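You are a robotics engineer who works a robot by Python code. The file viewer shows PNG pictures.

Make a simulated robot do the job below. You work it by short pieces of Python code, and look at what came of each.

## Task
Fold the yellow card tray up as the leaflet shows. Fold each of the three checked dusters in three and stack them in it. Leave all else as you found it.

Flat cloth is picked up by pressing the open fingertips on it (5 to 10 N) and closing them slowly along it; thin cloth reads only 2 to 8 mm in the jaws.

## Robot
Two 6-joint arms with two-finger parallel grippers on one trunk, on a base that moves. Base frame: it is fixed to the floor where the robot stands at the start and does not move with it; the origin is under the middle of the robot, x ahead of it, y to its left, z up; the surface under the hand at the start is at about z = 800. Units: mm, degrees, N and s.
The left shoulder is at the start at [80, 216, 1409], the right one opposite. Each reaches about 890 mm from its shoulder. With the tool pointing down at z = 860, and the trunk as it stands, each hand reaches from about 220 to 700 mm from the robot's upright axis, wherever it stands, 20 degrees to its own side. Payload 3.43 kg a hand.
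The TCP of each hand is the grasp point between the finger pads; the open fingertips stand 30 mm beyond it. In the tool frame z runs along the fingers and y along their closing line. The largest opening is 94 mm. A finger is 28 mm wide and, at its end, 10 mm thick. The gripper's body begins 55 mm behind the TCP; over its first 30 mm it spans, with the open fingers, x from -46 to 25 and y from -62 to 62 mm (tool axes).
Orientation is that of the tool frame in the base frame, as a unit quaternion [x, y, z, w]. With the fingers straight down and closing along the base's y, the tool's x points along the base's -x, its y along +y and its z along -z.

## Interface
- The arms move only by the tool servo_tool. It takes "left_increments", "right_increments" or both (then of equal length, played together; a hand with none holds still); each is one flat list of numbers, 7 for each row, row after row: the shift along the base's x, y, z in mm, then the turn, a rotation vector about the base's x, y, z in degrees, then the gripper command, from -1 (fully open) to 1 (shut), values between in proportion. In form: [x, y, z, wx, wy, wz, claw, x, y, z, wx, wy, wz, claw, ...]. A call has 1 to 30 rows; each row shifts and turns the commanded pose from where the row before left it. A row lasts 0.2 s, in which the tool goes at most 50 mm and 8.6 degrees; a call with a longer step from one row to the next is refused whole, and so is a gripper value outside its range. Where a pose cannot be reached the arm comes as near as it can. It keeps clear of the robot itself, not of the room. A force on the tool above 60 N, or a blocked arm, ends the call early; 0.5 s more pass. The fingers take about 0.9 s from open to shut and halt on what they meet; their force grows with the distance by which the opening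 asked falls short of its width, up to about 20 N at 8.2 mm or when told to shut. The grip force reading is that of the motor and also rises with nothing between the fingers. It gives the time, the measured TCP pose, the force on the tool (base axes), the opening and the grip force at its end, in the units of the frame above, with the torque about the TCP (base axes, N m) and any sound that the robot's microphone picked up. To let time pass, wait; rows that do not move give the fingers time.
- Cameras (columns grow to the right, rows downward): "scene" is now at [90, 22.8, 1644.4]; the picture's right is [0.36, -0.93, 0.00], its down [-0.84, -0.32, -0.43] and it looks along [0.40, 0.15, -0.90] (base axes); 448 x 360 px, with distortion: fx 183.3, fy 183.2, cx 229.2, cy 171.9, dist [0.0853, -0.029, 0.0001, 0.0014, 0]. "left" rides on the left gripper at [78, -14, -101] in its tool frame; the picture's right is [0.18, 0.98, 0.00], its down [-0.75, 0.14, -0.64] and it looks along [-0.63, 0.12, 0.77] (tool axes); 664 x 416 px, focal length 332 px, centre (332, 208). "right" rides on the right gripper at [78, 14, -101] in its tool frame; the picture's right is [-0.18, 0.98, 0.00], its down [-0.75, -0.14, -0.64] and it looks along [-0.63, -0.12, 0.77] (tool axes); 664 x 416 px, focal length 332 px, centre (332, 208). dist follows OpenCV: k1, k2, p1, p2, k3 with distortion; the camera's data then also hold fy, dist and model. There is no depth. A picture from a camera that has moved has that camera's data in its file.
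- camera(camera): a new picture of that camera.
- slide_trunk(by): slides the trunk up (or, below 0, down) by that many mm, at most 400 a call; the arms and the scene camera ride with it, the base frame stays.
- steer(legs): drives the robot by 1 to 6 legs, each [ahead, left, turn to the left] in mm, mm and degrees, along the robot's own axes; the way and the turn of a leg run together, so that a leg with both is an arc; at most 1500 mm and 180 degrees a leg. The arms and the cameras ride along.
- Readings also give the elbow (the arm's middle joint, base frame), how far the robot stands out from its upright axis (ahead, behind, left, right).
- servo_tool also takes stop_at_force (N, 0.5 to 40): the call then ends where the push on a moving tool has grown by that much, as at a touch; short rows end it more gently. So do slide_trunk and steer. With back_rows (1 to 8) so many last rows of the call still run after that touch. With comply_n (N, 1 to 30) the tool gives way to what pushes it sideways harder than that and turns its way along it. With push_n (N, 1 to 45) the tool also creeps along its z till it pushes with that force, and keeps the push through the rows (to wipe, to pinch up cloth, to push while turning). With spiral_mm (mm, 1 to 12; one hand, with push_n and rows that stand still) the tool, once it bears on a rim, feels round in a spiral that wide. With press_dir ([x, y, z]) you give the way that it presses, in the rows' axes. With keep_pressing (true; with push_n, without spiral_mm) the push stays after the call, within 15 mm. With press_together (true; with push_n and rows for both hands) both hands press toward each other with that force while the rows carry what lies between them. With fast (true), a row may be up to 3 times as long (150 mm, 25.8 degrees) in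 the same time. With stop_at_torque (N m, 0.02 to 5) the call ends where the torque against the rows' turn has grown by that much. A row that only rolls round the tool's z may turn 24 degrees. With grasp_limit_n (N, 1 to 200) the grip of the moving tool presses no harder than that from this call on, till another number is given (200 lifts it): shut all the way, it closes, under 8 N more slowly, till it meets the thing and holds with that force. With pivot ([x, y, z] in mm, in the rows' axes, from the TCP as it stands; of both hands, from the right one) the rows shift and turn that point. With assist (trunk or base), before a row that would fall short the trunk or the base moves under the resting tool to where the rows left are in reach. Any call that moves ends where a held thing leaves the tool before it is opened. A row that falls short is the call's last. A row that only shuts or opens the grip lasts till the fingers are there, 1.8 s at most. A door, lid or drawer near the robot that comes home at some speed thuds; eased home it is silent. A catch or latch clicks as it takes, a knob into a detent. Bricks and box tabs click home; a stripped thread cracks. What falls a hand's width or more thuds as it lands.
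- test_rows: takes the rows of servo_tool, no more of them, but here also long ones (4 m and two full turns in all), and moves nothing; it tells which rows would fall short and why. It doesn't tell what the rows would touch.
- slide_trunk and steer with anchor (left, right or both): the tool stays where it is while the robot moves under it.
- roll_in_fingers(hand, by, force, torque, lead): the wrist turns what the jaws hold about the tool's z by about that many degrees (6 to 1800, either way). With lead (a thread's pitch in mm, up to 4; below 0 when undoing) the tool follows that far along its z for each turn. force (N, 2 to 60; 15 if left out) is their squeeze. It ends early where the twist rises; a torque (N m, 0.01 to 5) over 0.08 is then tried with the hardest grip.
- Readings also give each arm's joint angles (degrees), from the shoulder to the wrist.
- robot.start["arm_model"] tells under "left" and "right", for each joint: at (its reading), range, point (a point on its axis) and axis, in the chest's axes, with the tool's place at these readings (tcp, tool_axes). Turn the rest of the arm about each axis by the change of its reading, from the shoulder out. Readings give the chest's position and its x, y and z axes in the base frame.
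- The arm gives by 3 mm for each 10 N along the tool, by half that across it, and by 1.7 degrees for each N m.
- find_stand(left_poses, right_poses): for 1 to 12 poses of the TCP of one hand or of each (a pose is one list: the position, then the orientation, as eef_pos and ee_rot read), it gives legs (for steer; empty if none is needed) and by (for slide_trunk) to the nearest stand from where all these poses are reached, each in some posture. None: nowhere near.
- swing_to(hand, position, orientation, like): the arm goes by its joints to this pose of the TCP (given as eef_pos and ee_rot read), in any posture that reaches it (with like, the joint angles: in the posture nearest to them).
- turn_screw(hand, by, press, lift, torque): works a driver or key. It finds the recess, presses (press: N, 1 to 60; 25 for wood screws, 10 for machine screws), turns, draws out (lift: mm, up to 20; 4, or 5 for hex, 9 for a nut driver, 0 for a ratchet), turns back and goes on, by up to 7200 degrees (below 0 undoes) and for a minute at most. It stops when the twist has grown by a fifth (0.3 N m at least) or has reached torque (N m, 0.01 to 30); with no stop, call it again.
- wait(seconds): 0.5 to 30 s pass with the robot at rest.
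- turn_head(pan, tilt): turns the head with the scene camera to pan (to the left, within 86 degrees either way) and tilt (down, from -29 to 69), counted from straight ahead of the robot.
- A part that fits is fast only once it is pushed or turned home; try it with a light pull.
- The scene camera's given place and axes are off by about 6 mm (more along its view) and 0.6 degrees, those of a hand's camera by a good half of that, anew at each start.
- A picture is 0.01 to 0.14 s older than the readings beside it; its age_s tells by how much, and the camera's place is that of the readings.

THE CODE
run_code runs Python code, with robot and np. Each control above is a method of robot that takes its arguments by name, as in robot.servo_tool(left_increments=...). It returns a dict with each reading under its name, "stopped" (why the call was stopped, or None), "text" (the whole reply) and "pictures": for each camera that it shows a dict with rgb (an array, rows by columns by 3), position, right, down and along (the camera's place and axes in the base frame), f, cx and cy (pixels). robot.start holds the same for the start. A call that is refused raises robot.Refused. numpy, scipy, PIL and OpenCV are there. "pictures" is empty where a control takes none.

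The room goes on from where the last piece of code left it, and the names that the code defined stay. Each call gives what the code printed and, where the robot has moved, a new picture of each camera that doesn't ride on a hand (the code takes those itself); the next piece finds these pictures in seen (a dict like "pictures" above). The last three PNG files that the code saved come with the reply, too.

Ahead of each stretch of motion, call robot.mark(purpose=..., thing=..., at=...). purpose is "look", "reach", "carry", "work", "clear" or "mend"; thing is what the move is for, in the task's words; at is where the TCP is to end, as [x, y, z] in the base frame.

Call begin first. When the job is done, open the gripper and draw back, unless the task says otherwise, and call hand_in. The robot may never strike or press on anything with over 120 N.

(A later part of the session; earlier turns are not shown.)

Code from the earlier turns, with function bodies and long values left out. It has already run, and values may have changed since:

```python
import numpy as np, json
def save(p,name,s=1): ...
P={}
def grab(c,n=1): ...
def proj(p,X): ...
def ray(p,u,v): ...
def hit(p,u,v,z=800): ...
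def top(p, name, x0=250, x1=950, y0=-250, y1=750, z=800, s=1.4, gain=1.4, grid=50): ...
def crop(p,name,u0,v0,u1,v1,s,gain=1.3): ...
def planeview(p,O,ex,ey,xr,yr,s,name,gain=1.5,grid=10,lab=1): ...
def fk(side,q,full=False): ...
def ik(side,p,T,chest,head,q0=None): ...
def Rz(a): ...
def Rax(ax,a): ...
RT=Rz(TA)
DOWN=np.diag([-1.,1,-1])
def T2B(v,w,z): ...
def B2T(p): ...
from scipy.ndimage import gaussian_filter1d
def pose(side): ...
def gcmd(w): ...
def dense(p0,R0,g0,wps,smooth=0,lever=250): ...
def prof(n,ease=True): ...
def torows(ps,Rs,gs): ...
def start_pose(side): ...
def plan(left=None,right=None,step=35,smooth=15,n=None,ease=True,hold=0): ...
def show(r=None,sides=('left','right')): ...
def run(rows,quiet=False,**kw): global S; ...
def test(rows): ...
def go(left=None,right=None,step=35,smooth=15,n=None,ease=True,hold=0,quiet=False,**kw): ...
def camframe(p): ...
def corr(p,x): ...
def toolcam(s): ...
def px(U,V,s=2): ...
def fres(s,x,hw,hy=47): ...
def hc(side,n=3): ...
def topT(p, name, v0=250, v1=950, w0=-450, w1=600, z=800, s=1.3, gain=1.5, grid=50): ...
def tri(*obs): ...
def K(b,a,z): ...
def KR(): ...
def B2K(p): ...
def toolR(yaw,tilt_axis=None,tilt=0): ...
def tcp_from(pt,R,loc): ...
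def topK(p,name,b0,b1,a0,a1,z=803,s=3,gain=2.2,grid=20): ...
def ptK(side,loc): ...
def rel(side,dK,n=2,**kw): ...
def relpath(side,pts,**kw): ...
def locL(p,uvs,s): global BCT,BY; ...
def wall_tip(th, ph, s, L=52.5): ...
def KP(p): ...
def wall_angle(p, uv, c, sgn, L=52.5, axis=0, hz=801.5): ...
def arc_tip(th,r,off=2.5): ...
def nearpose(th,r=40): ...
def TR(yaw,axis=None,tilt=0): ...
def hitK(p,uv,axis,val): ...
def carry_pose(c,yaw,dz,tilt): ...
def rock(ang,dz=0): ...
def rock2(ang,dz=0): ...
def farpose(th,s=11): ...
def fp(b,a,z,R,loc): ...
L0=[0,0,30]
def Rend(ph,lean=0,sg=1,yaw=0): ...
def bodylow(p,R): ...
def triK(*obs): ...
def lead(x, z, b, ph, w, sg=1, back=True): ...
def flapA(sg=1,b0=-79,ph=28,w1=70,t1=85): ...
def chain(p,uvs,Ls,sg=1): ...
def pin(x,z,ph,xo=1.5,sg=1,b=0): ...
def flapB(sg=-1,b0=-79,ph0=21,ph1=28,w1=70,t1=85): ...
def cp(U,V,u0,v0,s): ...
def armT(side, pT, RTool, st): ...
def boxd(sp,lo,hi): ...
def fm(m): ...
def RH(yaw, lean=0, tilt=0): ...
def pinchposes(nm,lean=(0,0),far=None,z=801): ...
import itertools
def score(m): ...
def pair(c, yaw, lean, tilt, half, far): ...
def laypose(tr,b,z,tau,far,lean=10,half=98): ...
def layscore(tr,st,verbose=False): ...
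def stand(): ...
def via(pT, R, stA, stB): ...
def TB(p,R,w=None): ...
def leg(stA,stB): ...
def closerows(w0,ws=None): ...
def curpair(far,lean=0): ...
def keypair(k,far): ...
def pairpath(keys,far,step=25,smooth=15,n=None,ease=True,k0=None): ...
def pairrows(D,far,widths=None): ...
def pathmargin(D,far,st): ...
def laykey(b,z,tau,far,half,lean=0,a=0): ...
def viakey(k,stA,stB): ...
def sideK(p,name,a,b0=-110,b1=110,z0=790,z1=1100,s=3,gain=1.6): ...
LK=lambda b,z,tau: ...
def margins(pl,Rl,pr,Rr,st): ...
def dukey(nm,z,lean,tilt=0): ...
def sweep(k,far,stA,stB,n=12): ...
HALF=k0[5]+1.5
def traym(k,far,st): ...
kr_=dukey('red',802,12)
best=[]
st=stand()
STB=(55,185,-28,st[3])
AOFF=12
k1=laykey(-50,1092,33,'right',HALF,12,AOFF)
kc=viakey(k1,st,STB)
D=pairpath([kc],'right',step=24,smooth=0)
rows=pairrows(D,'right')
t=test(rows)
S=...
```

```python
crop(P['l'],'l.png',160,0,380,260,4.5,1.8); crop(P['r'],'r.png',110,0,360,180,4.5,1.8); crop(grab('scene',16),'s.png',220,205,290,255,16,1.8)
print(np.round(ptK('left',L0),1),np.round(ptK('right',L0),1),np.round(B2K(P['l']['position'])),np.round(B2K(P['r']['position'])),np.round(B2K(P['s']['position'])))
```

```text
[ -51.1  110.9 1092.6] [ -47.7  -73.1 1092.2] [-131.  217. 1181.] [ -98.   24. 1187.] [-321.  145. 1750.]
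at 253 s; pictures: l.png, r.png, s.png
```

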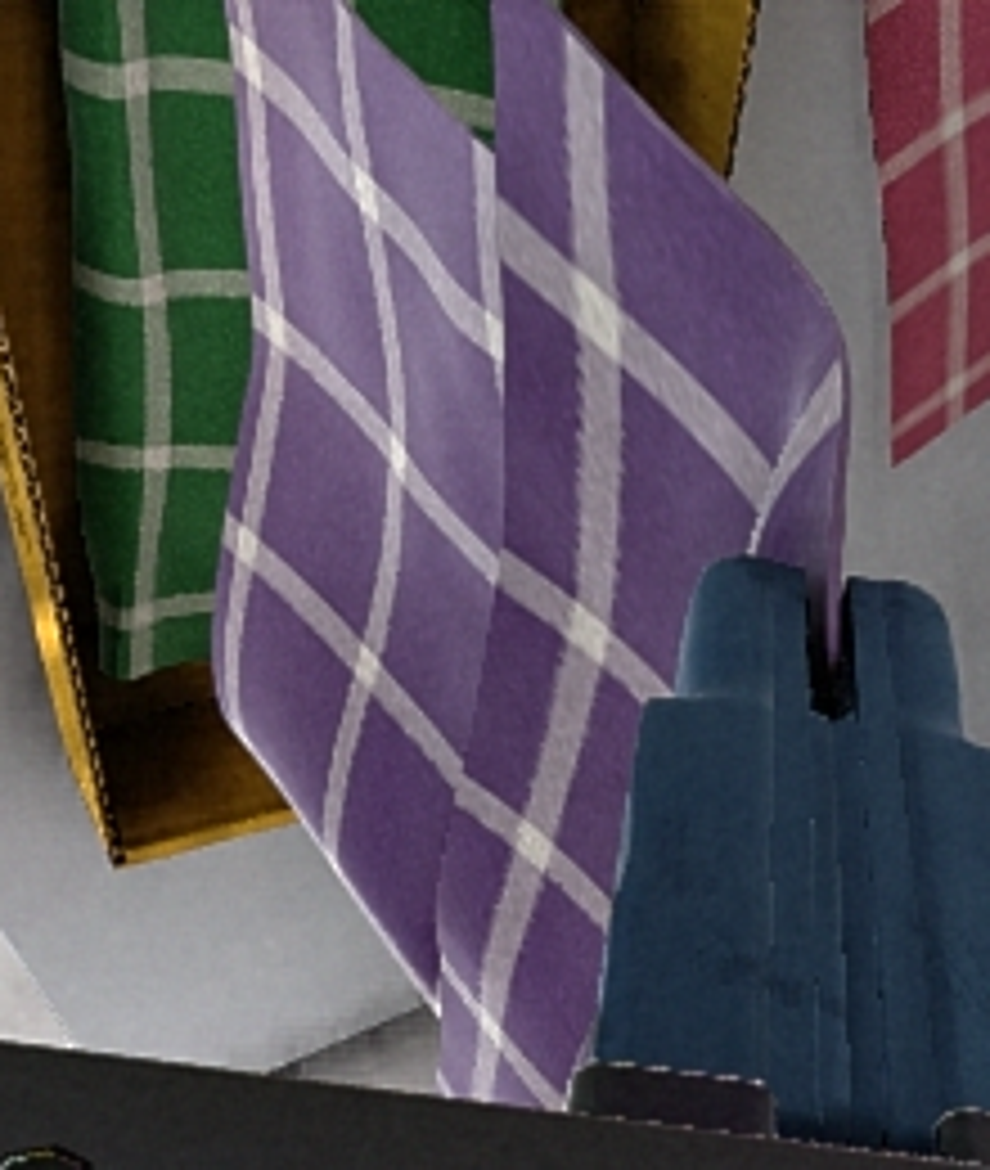

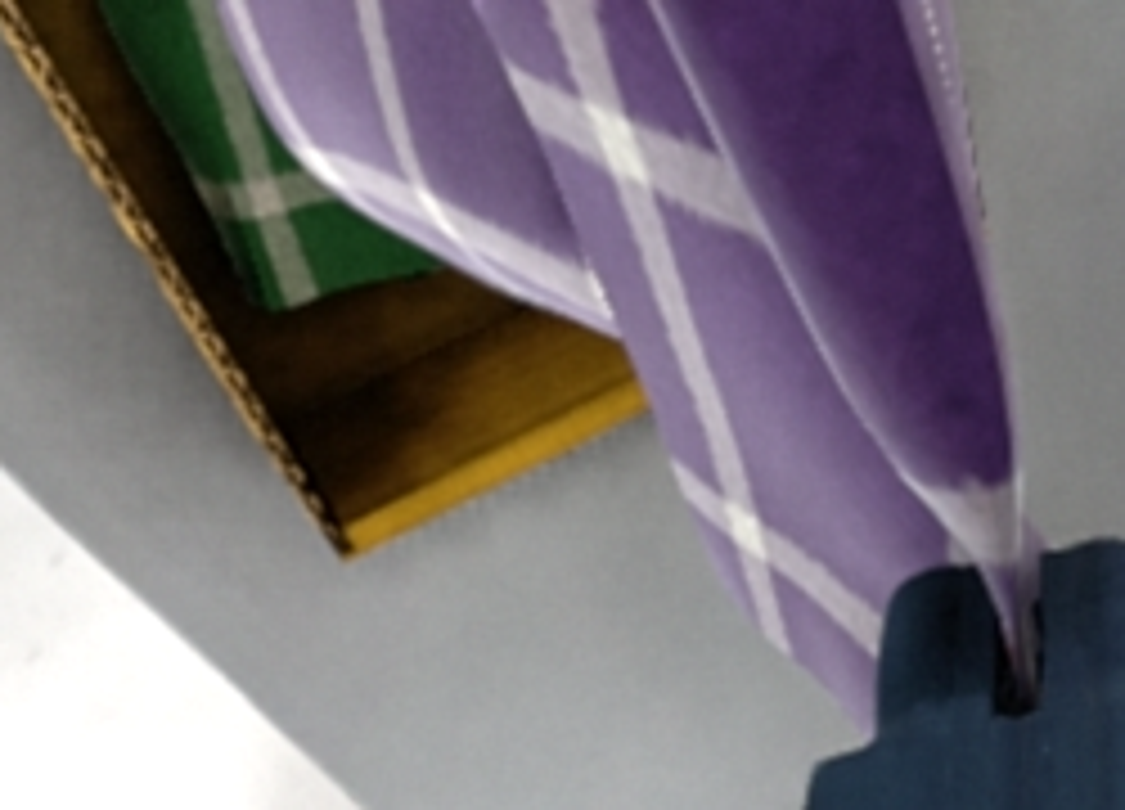

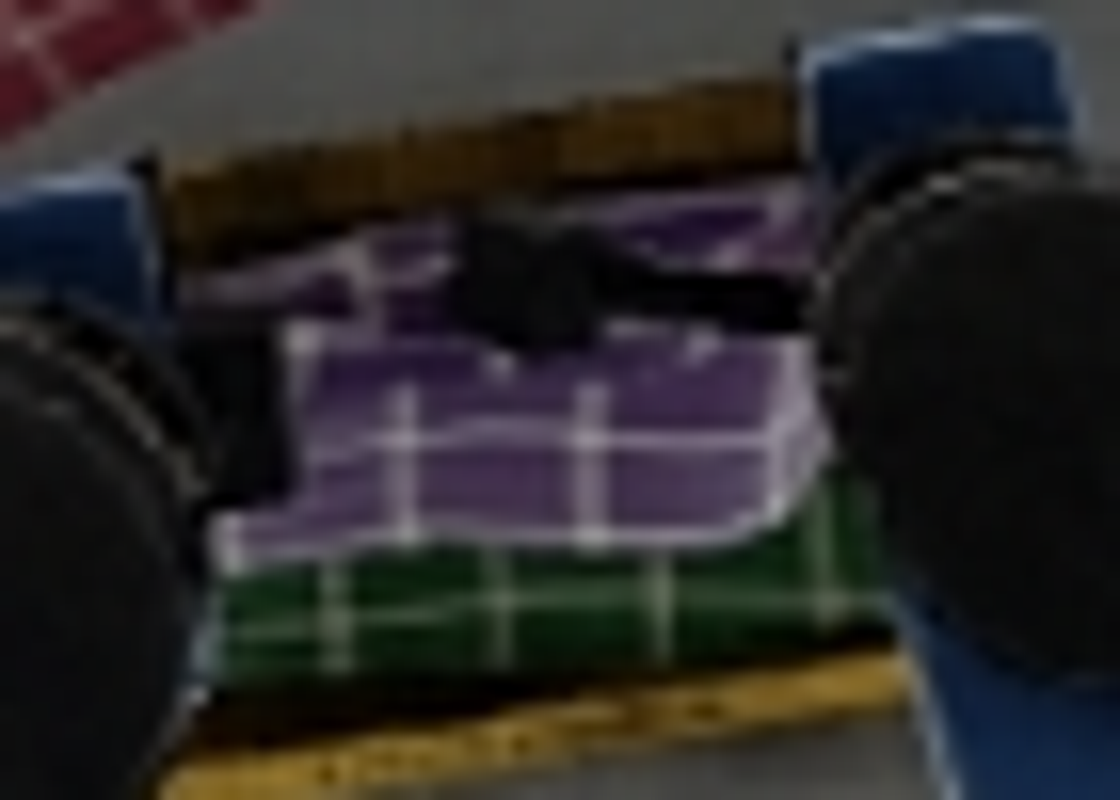

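```python
ps=grab('scene',4); ps['position']=ps['position']+RT@np.array([4,2.5,0])
for nm,s_,l_ in [('x1',(230,550),(245,60)),('x2',(408,530),(272,332)),('x3',(593,537),(243,543)),('x4',(772,515),(236,718)),('x2 l6',(405,440),(398,460)),('x3 l6',(590,436),(367,667))]:
    print(nm,triK((ps,cp(*s_,220,205,16)),(P['l'],cp(*l_,160,0,4.5))))
print('x4 r',triK((ps,cp(772,515,220,205,16)),(P['r'],cp(312,160,110,0,4.5))), triK((P['l'],cp(236,718,160,0,4.5)),(P['r'],cp(312,160,110,0,4.5))))
print('x4 l6',triK((P['l'],cp(333,862,160,0,4.5)),(P['r'],cp(425,200,110,0,4.5))))
print('short x4 l1',triK((P['l'],cp(488,1025,160,0,4.5)),(P['r'],cp(618,145,110,0,4.5))))
```

```text
x1 (array([-41.3,  82. , 882.3]), 0.24)
x2 (array([-43.8,  30.7, 888.4]), 2.06)
x3 (array([-54.4, -21.3, 889.4]), 1.84)
x4 (array([-59.7, -72.2, 894.2]), 0.32)
x2 l6 (array([-36.6,  33.5, 940.7]), 1.81)
x3 l6 (array([-44.4, -16.8, 942.6]), 1.47)
x4 r (array([-59.4, -72.7, 895.1]), 0.71) (array([-59. , -74.6, 891.7]), 0.44)
x4 l6 (array([-56.1, -63.7, 955.1]), 0.77)
short x4 l1 (array([ -49.1,  -39.7, 1026.3]), 1.21)
at 253 s; pictures: none, as the robot has not moved
```

```python
def keypair(k,far):
    roll=k[7] if len(k)>7 else 0
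    F=Rz(k[3])@Rax([0,1,0],roll); R=F@Rax([1,0,0],k[4])@Rax([0,1,0],-k[6])@DOWN; u=F[:,0]; c=np.array(k[:3])
    N=(c-k[5]*u-30*R[:,2],R);Fa=(c+k[5]*u-30*R[:,2],R)
    return (N+Fa) if far=='right' else (Fa+N)
def k8(k): return np.r_[k,0] if len(k)==7 else np.array(k,float)
def cur8(far,lean):
    k=curpair(far,lean); near='left' if far=='right' else 'right'
    tn,tf=[pose(s)[0]+30*pose(s)[1][:,2] for s in (near,far)]; d=tf-tn
    return np.r_[k,np.degrees(np.arcsin(-d[2]/np.linalg.norm(d)))]
def pairpath(keys,far,step=25,smooth=15,n=None,ease=True,k0=None):
    k0=cur8(far,keys[0][6]) if k0 is None else k8(k0)
    Ks=np.array([k0]+[k8(k) for k in keys]); L=[0]
    for a,b in zip(Ks[:-1],Ks[1:]):
        A=keypair(a,far);B=keypair(b,far)
        L.append(L[-1]+max(np.linalg.norm(A[0]-B[0]),np.linalg.norm(A[2]-B[2]),4.3*np.linalg.norm((b-a)[[3,4,6,7]]),1e-3))
    L=np.array(L); s=np.linspace(0,L[-1],801); D=np.stack([np.interp(s,L,Ks[:,j]) for j in range(8)],1)
    if smooth>0:
        ext=np.concatenate([2*D[0]-D[:0:-1],D,2*D[-1]-D[-2::-1]]); D=gaussian_filter1d(ext,min(smooth/L[-1]*800,200),axis=0)[800:1601]
    if n is None: n=int(np.ceil(L[-1]/step))+(2 if ease else 0)
    return D[np.round(prof(n,ease)*800).astype(int)]
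def LP(b,z,tau,roll=0,a=20,dyaw=0,far='right',half=None):
    k=np.r_[laykey(b,z,tau,far,half or HALF,12,a),roll]; k[3]+=dyaw; return k
D=pairpath([LP(-56,1068,31,3.5),LP(-61,1038,28,4,half=HALF+1)],'right',step=15,smooth=5)
print(fm(pathmargin(D,'right',stand()))); rows=pairrows(D,'right'); t=test(rows)
if 'every row' in t['text']:
    robot.mark(purpose='carry',thing='purple checked duster (lower its edge into the tray)',at=[float(x) for x in RT@keypair(D[-1],'right')[2]])
    run(rows)
    P['r']=hc('right'); P['l']=hc('left'); P['s']=grab('scene',12)
    crop(P['l'],'l.png',140,0,400,260,4,1.8); crop(P['r'],'r.png',100,0,380,200,4,1.8); crop(P['s'],'s.png',220,205,290,255,16,1.8)
```

```text
arm=31 reach=318 q6=56 q4=21 shelf=264 table=288 wall=288 box=261 torso=31
7 rows: every row is in reach
left T [ 393.    83.6 1070.9] tip [ 406.2   77.2 1044.7] F [-0.9 -1.1  0.2] w 2.7 gf 20.6 q [-42.3, -17.1, 0.0, 133.6, -19.5, -94.2, -38.6]
right T [ 364.6 -100.9 1057.2] tip [ 377.5 -107.3 1030.9] F [-1.6 -0.3  1.5] w 2.3 gf 19.9 q [-23.7, -14.2, 0.0, 128.9, -11.0, -87.9, 96.7]
clock: 254.7 | left joints allow a turn about the tool's z of: [130.0, -210.0] | right joints allow a turn about the tool's z of: [70.0, -270.0] | stopped: None
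at 255 s; pictures: scene, l.png, r.png, s.png
```

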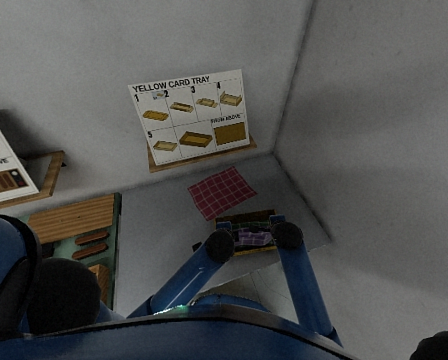

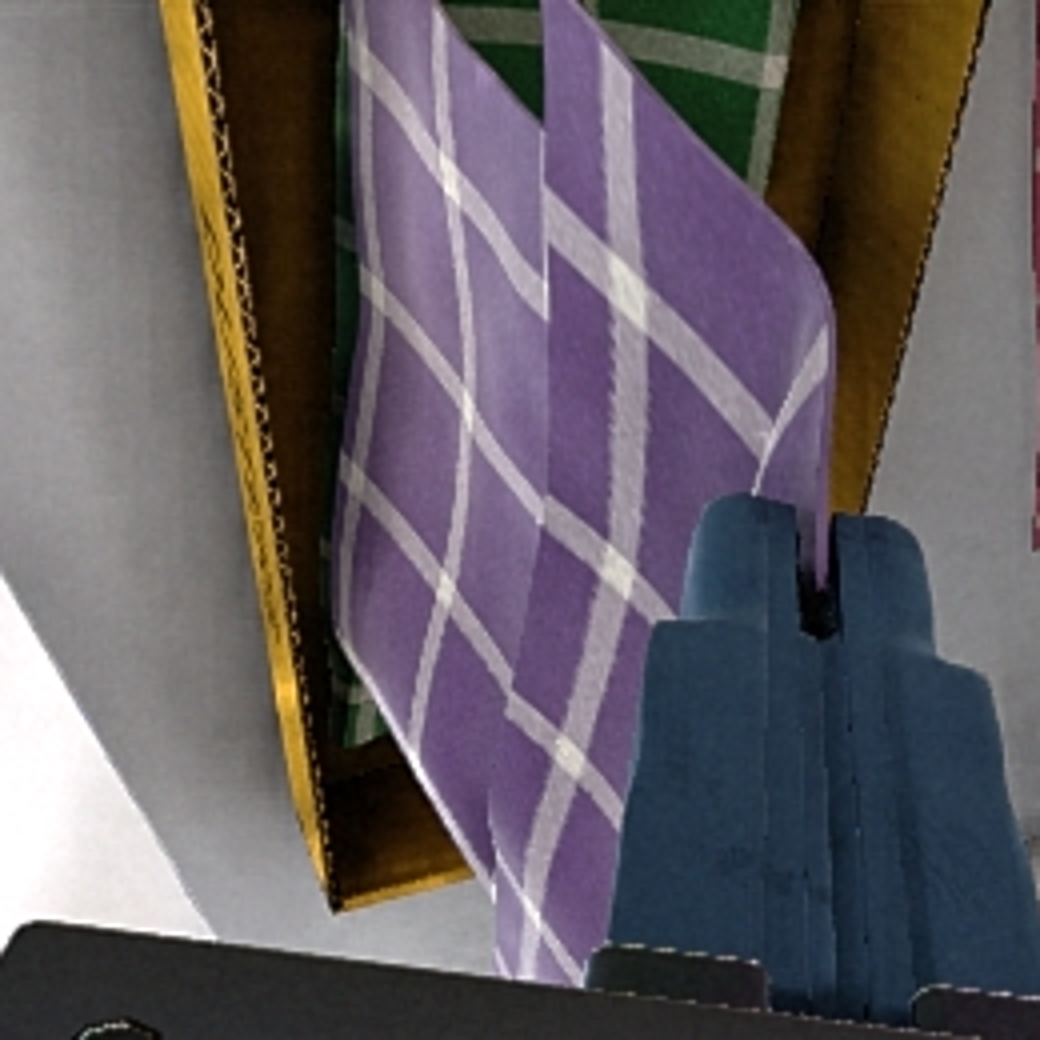

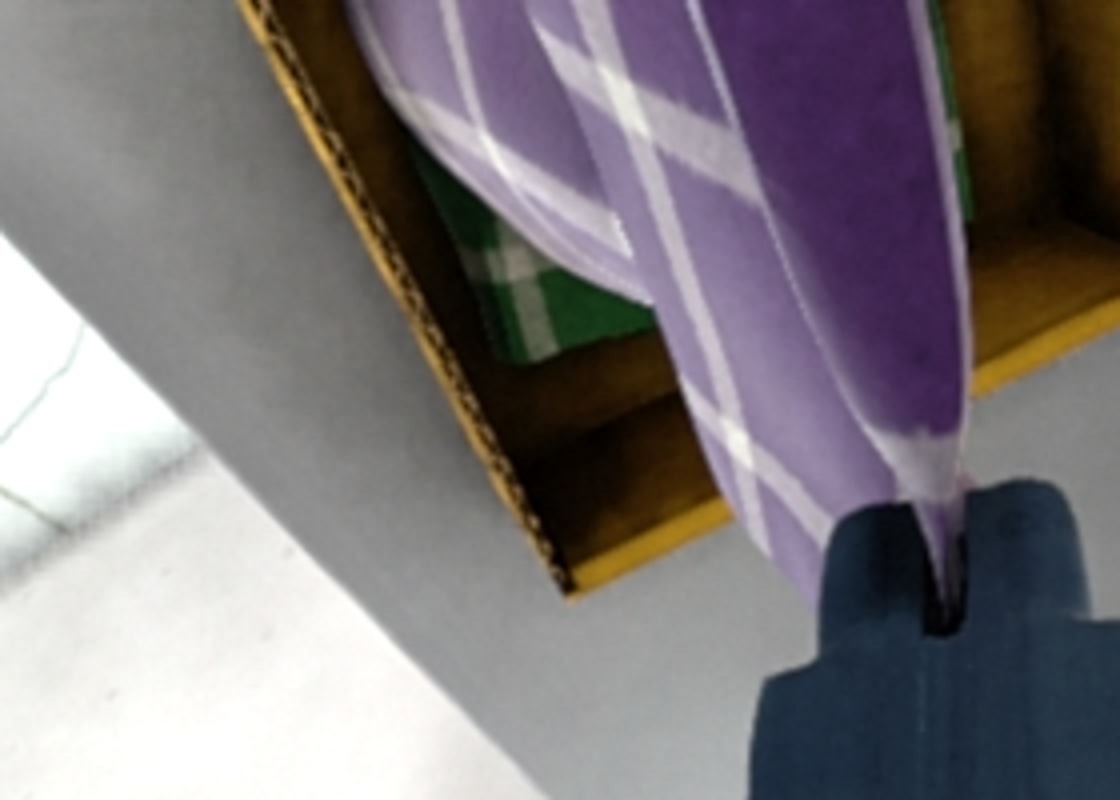

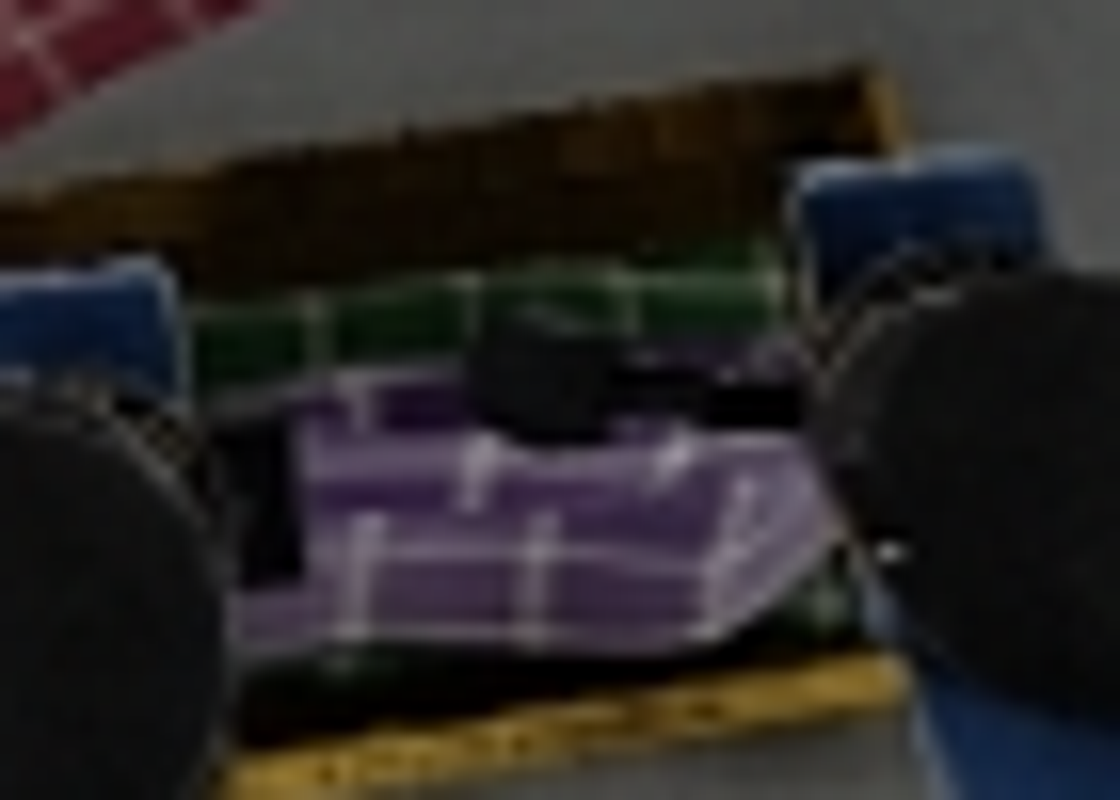

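```python
HALF=HALF+1
D=pairpath([LP(-56,1026,27,4),LP(-40,1012,26,4),LP(6,966,24,4),LP(58,914,22,3)],'right',step=15,smooth=4)
print(fm(pathmargin(D,'right',stand()))); rows=pairrows(D,'right'); t=test(rows)
if 'every row' in t['text']:
    robot.mark(purpose='work',thing='purple checked duster (lay its first third on the green one)',at=[float(x) for x in RT@keypair(D[-1],'right')[2]])
    run(rows)
    P['r']=hc('right'); P['l']=hc('left'); P['s']=grab('scene',8)
    crop(P['l'],'l.png',0,0,664,416,1.6,1.8); crop(P['r'],'r.png',0,0,664,416,1.6,1.8); topK(P['s'],'s.png',-130,150,-200,200,812,3,2.0)
```

```text
arm=33 reach=138 q6=61 q4=40 shelf=174 table=256 wall=270 box=261 torso=32
14 rows: every row is in reach
left T [514.3  64.9 946.5] tip [524.6  58.3 919.1] F [-0.7 -0.8  0.1] w 2.7 gf 19.7 q [-19.3, -5.7, 0.0, 102.3, -5.7, -73.0, -54.8]
right T [ 485.  -118.3  937.3] tip [ 495.1 -125.   909.9] F [-1.1  0.5  1.1] w 2.3 gf 20.1 q [-22.5, 5.5, 0.0, 88.2, -11.8, -72.9, 98.4]
clock: 258.4 | left joints allow a turn about the tool's z of: [110.0, -220.0] | right joints allow a turn about the tool's z of: [70.0, -270.0] | stopped: None
at 258 s; pictures: scene, l.png, r.png, s.png
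```

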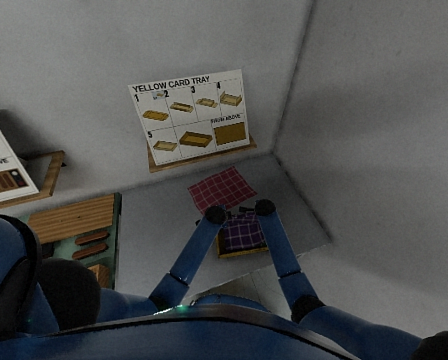

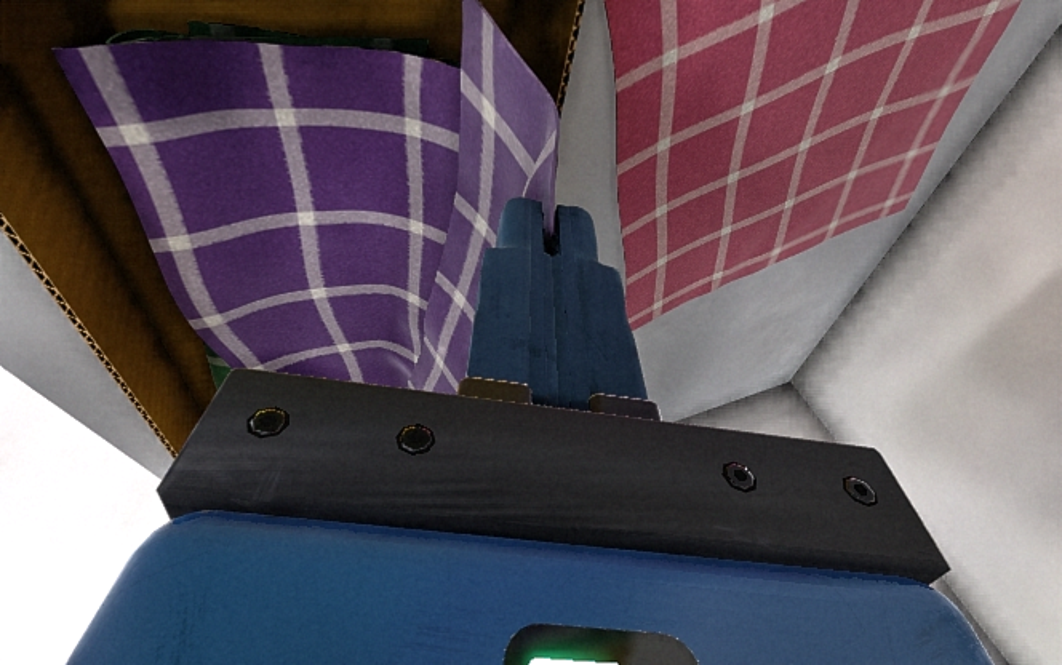

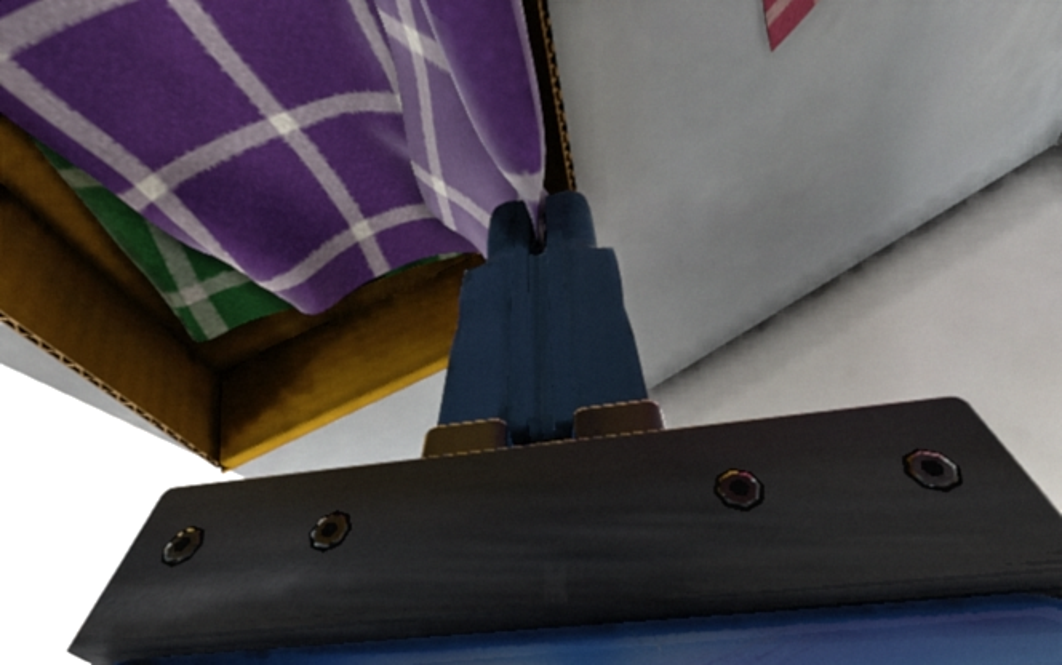

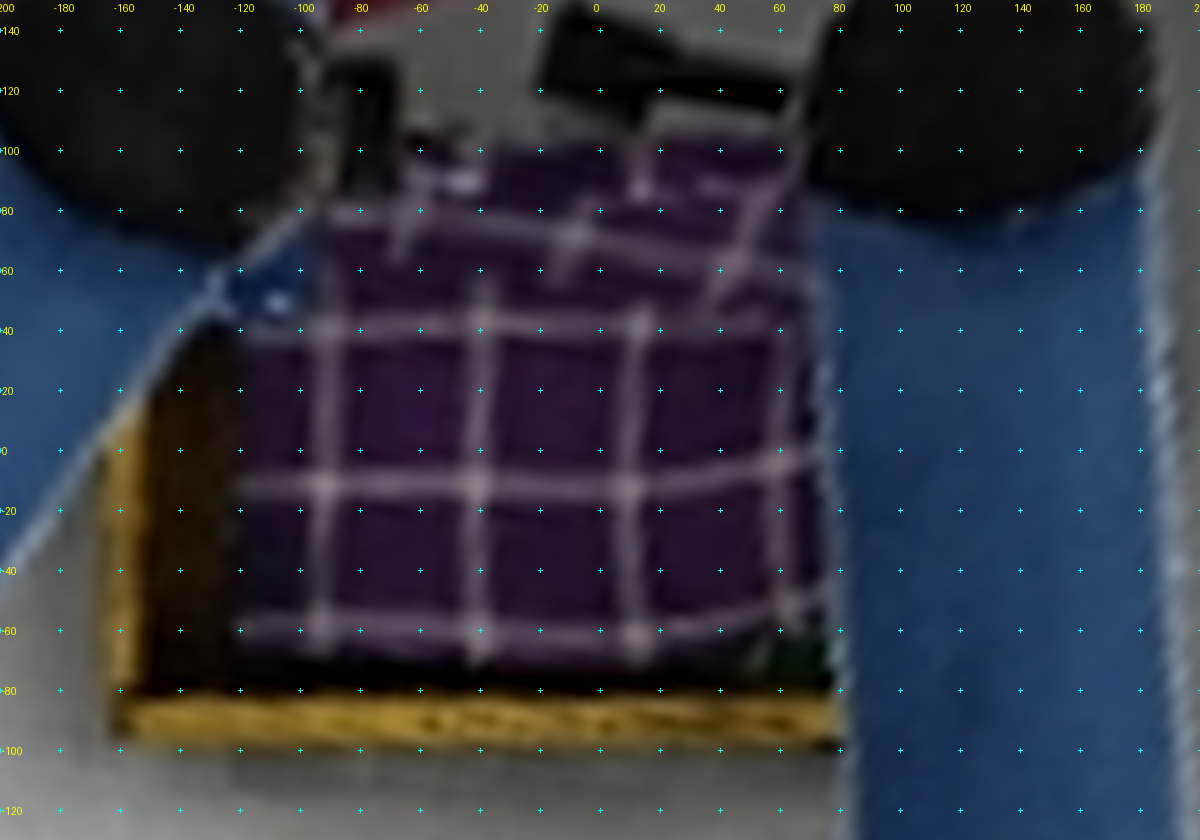

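```python
topK(P['r'],'b.png',-110,110,-180,60,814,4,2.2); topK(P['l'],'a.png',-110,110,-80,180,814,4,2.2); crop(P['r'],'c.png',40,80,320,230,4,2.2)
```

```text
at 258 s; pictures: b.png, a.png, c.png
```

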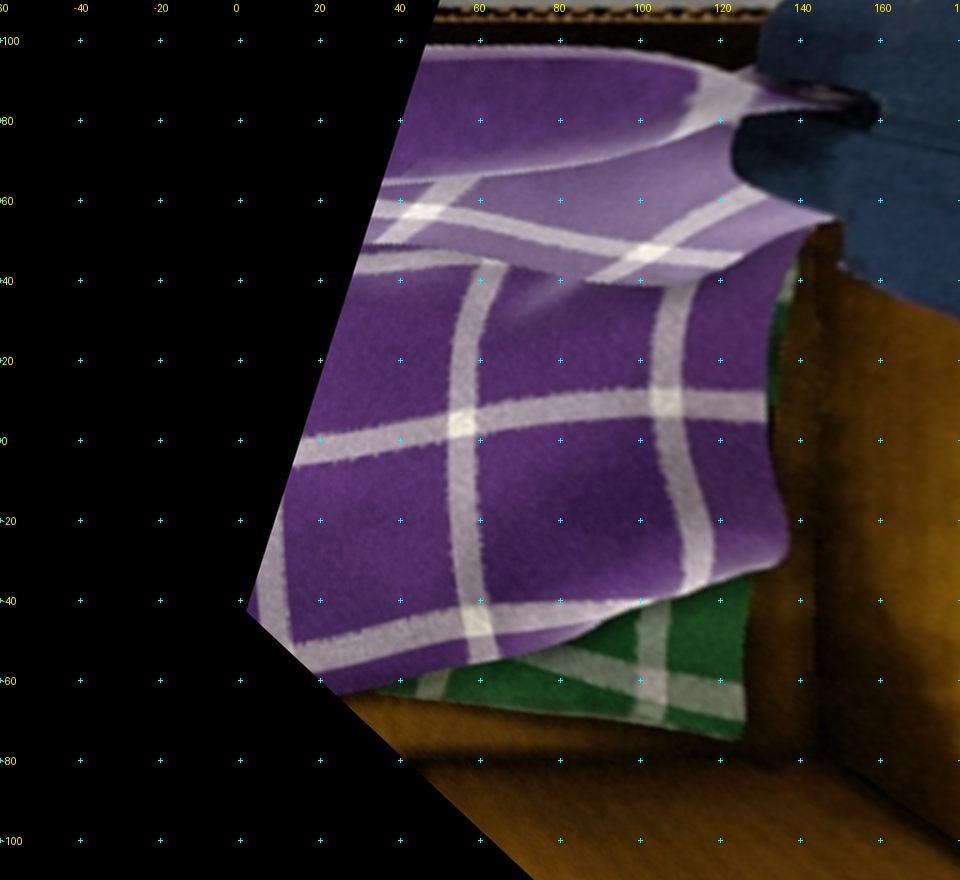

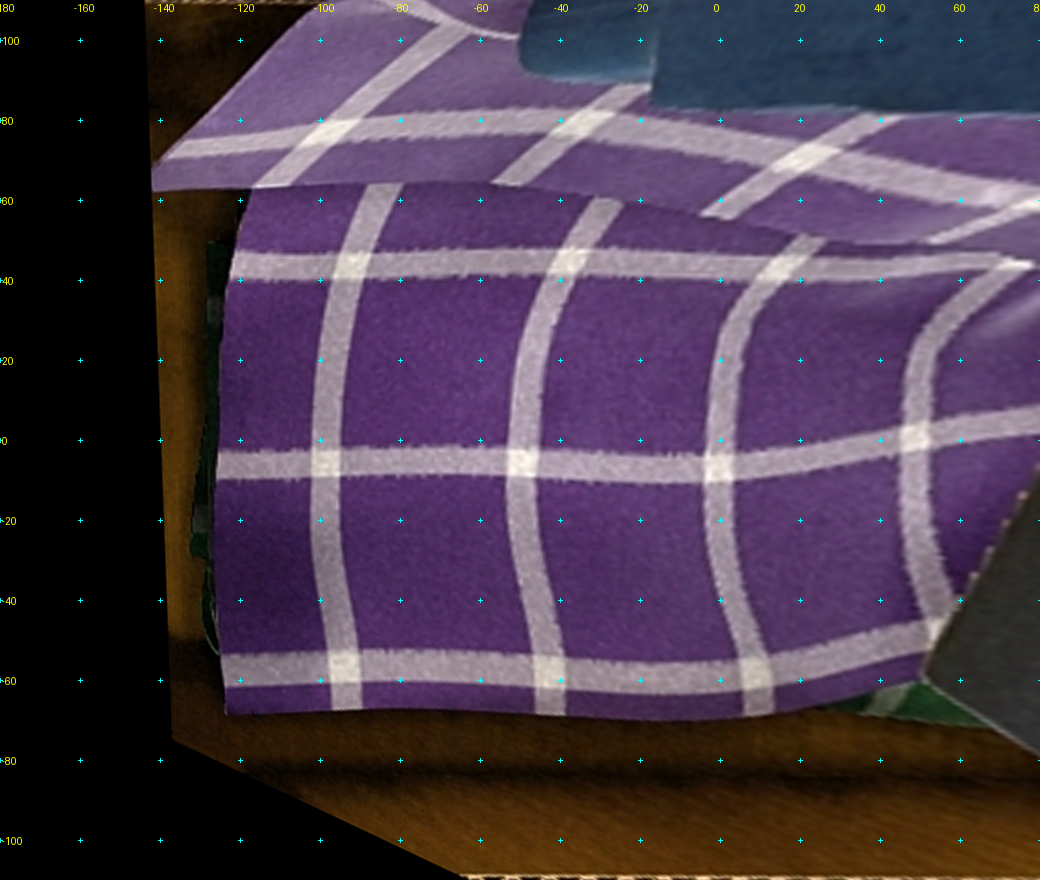

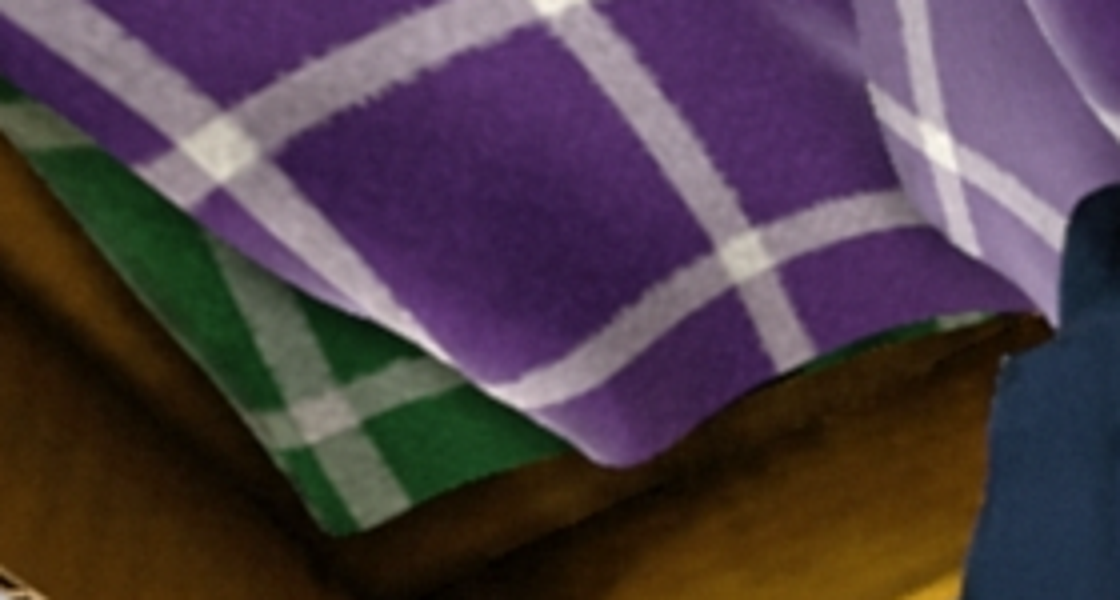

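```python
D=pairpath([LP(36,962,24,2.5),LP(12,996,25,2)],'right',step=17,smooth=8)
print(fm(pathmargin(D,'right',stand()))); rows=pairrows(D,'right'); t=test(rows)
if 'every row' in t['text']:
    robot.mark(purpose='mend',thing='purple checked duster (draw its tucked corner out)',at=[float(x) for x in RT@keypair(D[-1],'right')[2]])
    run(rows)
    P['r']=hc('right'); P['l']=hc('left'); P['s']=grab('scene',8)
    crop(P['r'],'c.png',0,0,400,260,3,2.0); topK(P['r'],'b.png',-110,110,-180,60,814,4,2.2); topK(P['l'],'a.png',-110,110,-180,180,814,3,2.2)
```

```text
arm=33 reach=139 q6=90 q4=78 shelf=172 table=256 wall=271 box=279 torso=31
8 rows: every row is in reach
left T [ 466.8   72.2 1025.5] tip [478.4  65.  998.8] F [ 0.8 -1.2 -0.5] w 2.7 gf 19.8 q [-26.2, -11.3, 0.0, 121.1, -9.7, -84.6, -49.7]
right T [ 438.6 -111.8 1019.3] tip [ 450.  -118.9  992.5] F [-0.7 -0.8 -1.8] w 2.3 gf 20.2 q [-23.5, -2.2, 0.0, 111.1, -12.4, -85.2, 96.3]
clock: 260.5 | left joints allow a turn about the tool's z of: [120.0, -220.0] | right joints allow a turn about the tool's z of: [70.0, -260.0] | stopped: None
at 261 s; pictures: scene, c.png, b.png, a.png
```

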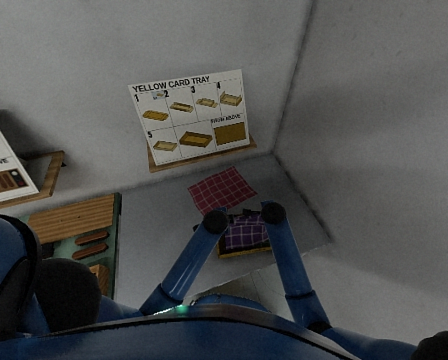

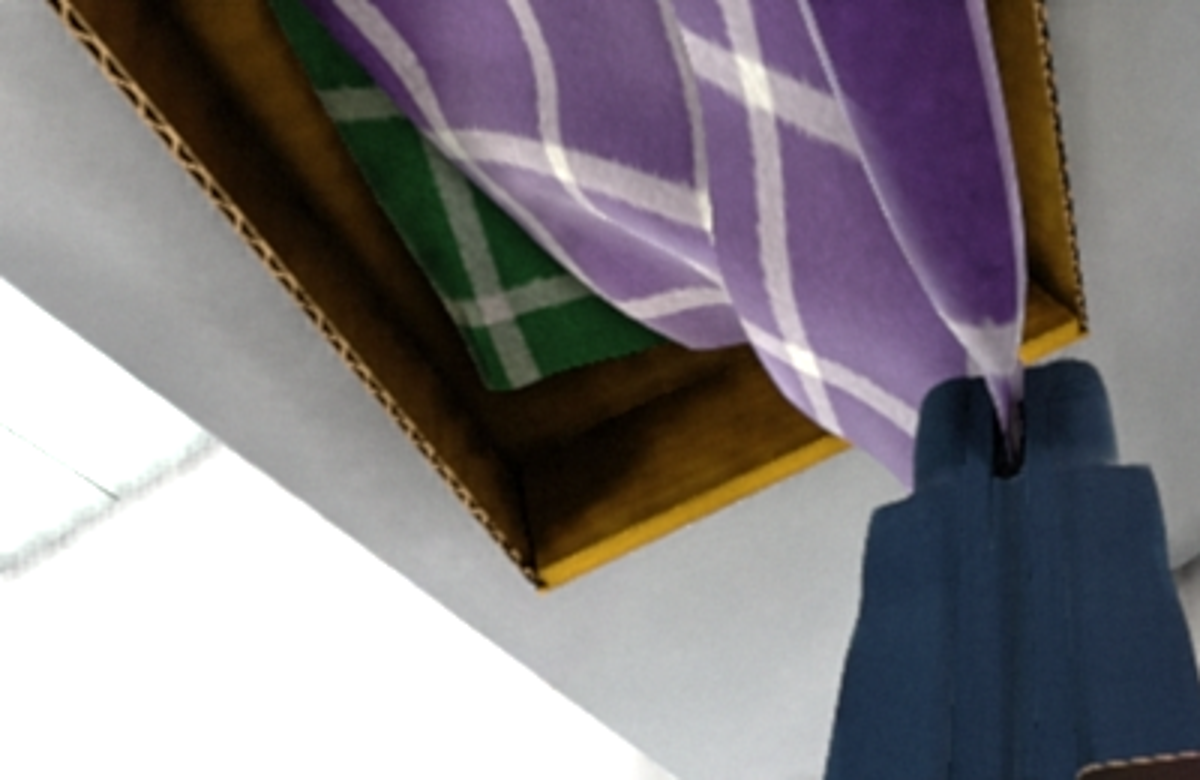

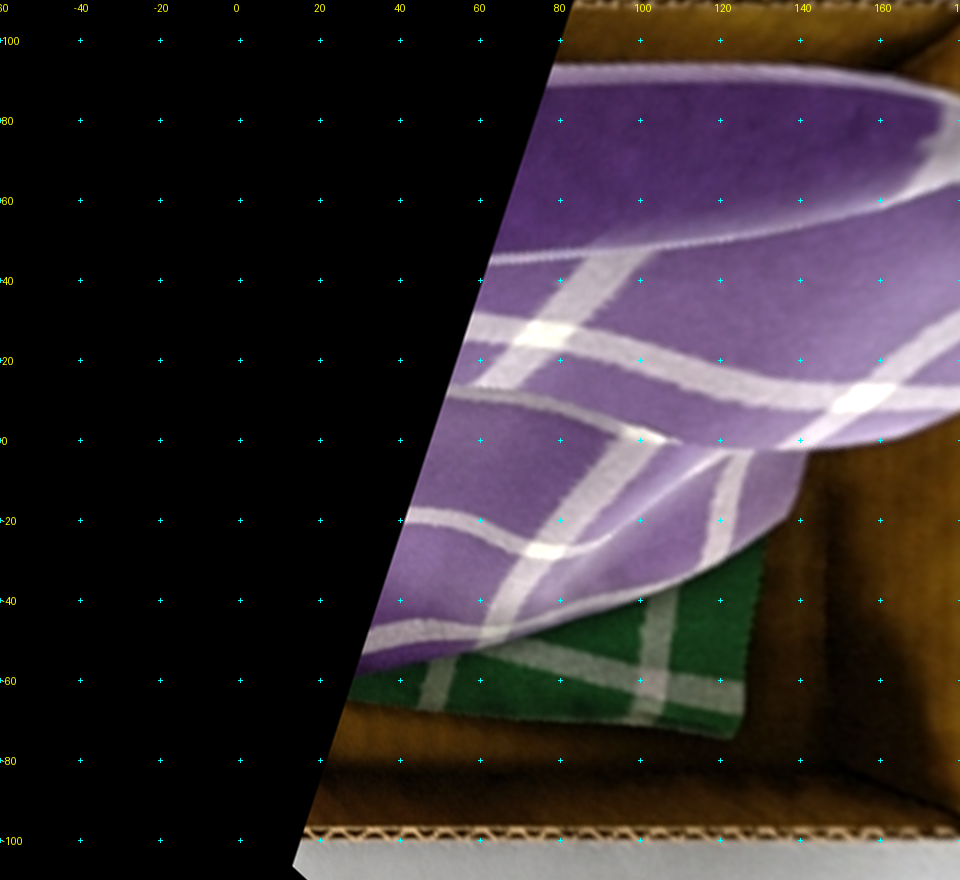

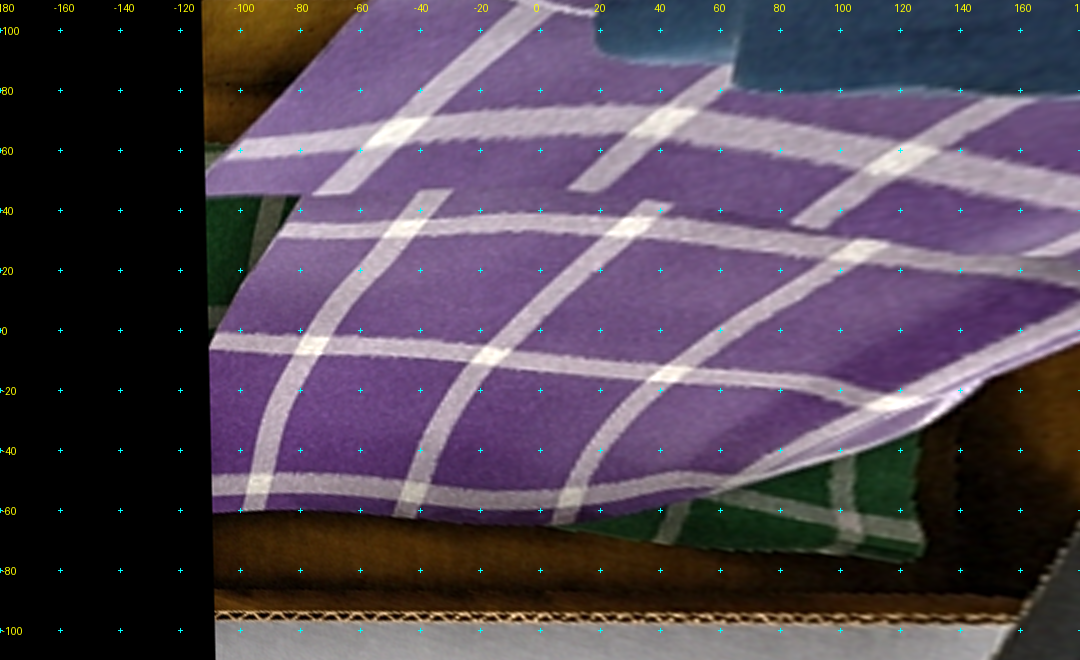

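```python
D=pairpath([LP(-25,1026,27,3),LP(-52,1046,29,4),LP(-72,1043,30,5)],'right',step=14,smooth=6)
print(fm(pathmargin(D,'right',stand()))); rows=pairrows(D,'right'); t=test(rows)
if 'every row' in t['text']:
    robot.mark(purpose='mend',thing='purple checked duster (free its tucked corner)',at=[float(x) for x in RT@keypair(D[-1],'right')[2]])
    run(rows)
    P['r']=hc('right'); P['l']=hc('left'); P['s']=grab('scene',12)
    crop(P['l'],'l.png',140,0,400,260,4,1.8); crop(P['r'],'r.png',100,0,380,200,4,1.8); crop(P['s'],'s.png',220,205,290,255,16,1.8)
```

```text
arm=33 reach=233 q6=58 q4=37 shelf=190 table=273 wall=279 box=257 torso=27
10 rows: every row is in reach
left T [ 381.5   84.5 1077.5] tip [ 395.4   78.3 1051.6] F [-0.8  0.  -0.2] w 2.7 gf 20.4 q [-46.4, -17.6, 0.0, 134.8, -22.8, -95.8, -36.4]
right T [ 352.5  -98.2 1060.8] tip [ 366.4 -104.5 1035. ] F [ 0.1 -0.5  0.9] w 2.3 gf 19.9 q [-23.6, -17.5, 0.0, 131.5, -10.3, -85.1, 97.5]
clock: 263.0 | left joints allow a turn about the tool's z of: [130.0, -200.0] | right joints allow a turn about the tool's z of: [70.0, -270.0] | stopped: None
at 263 s; pictures: scene, l.png, r.png, s.png
```

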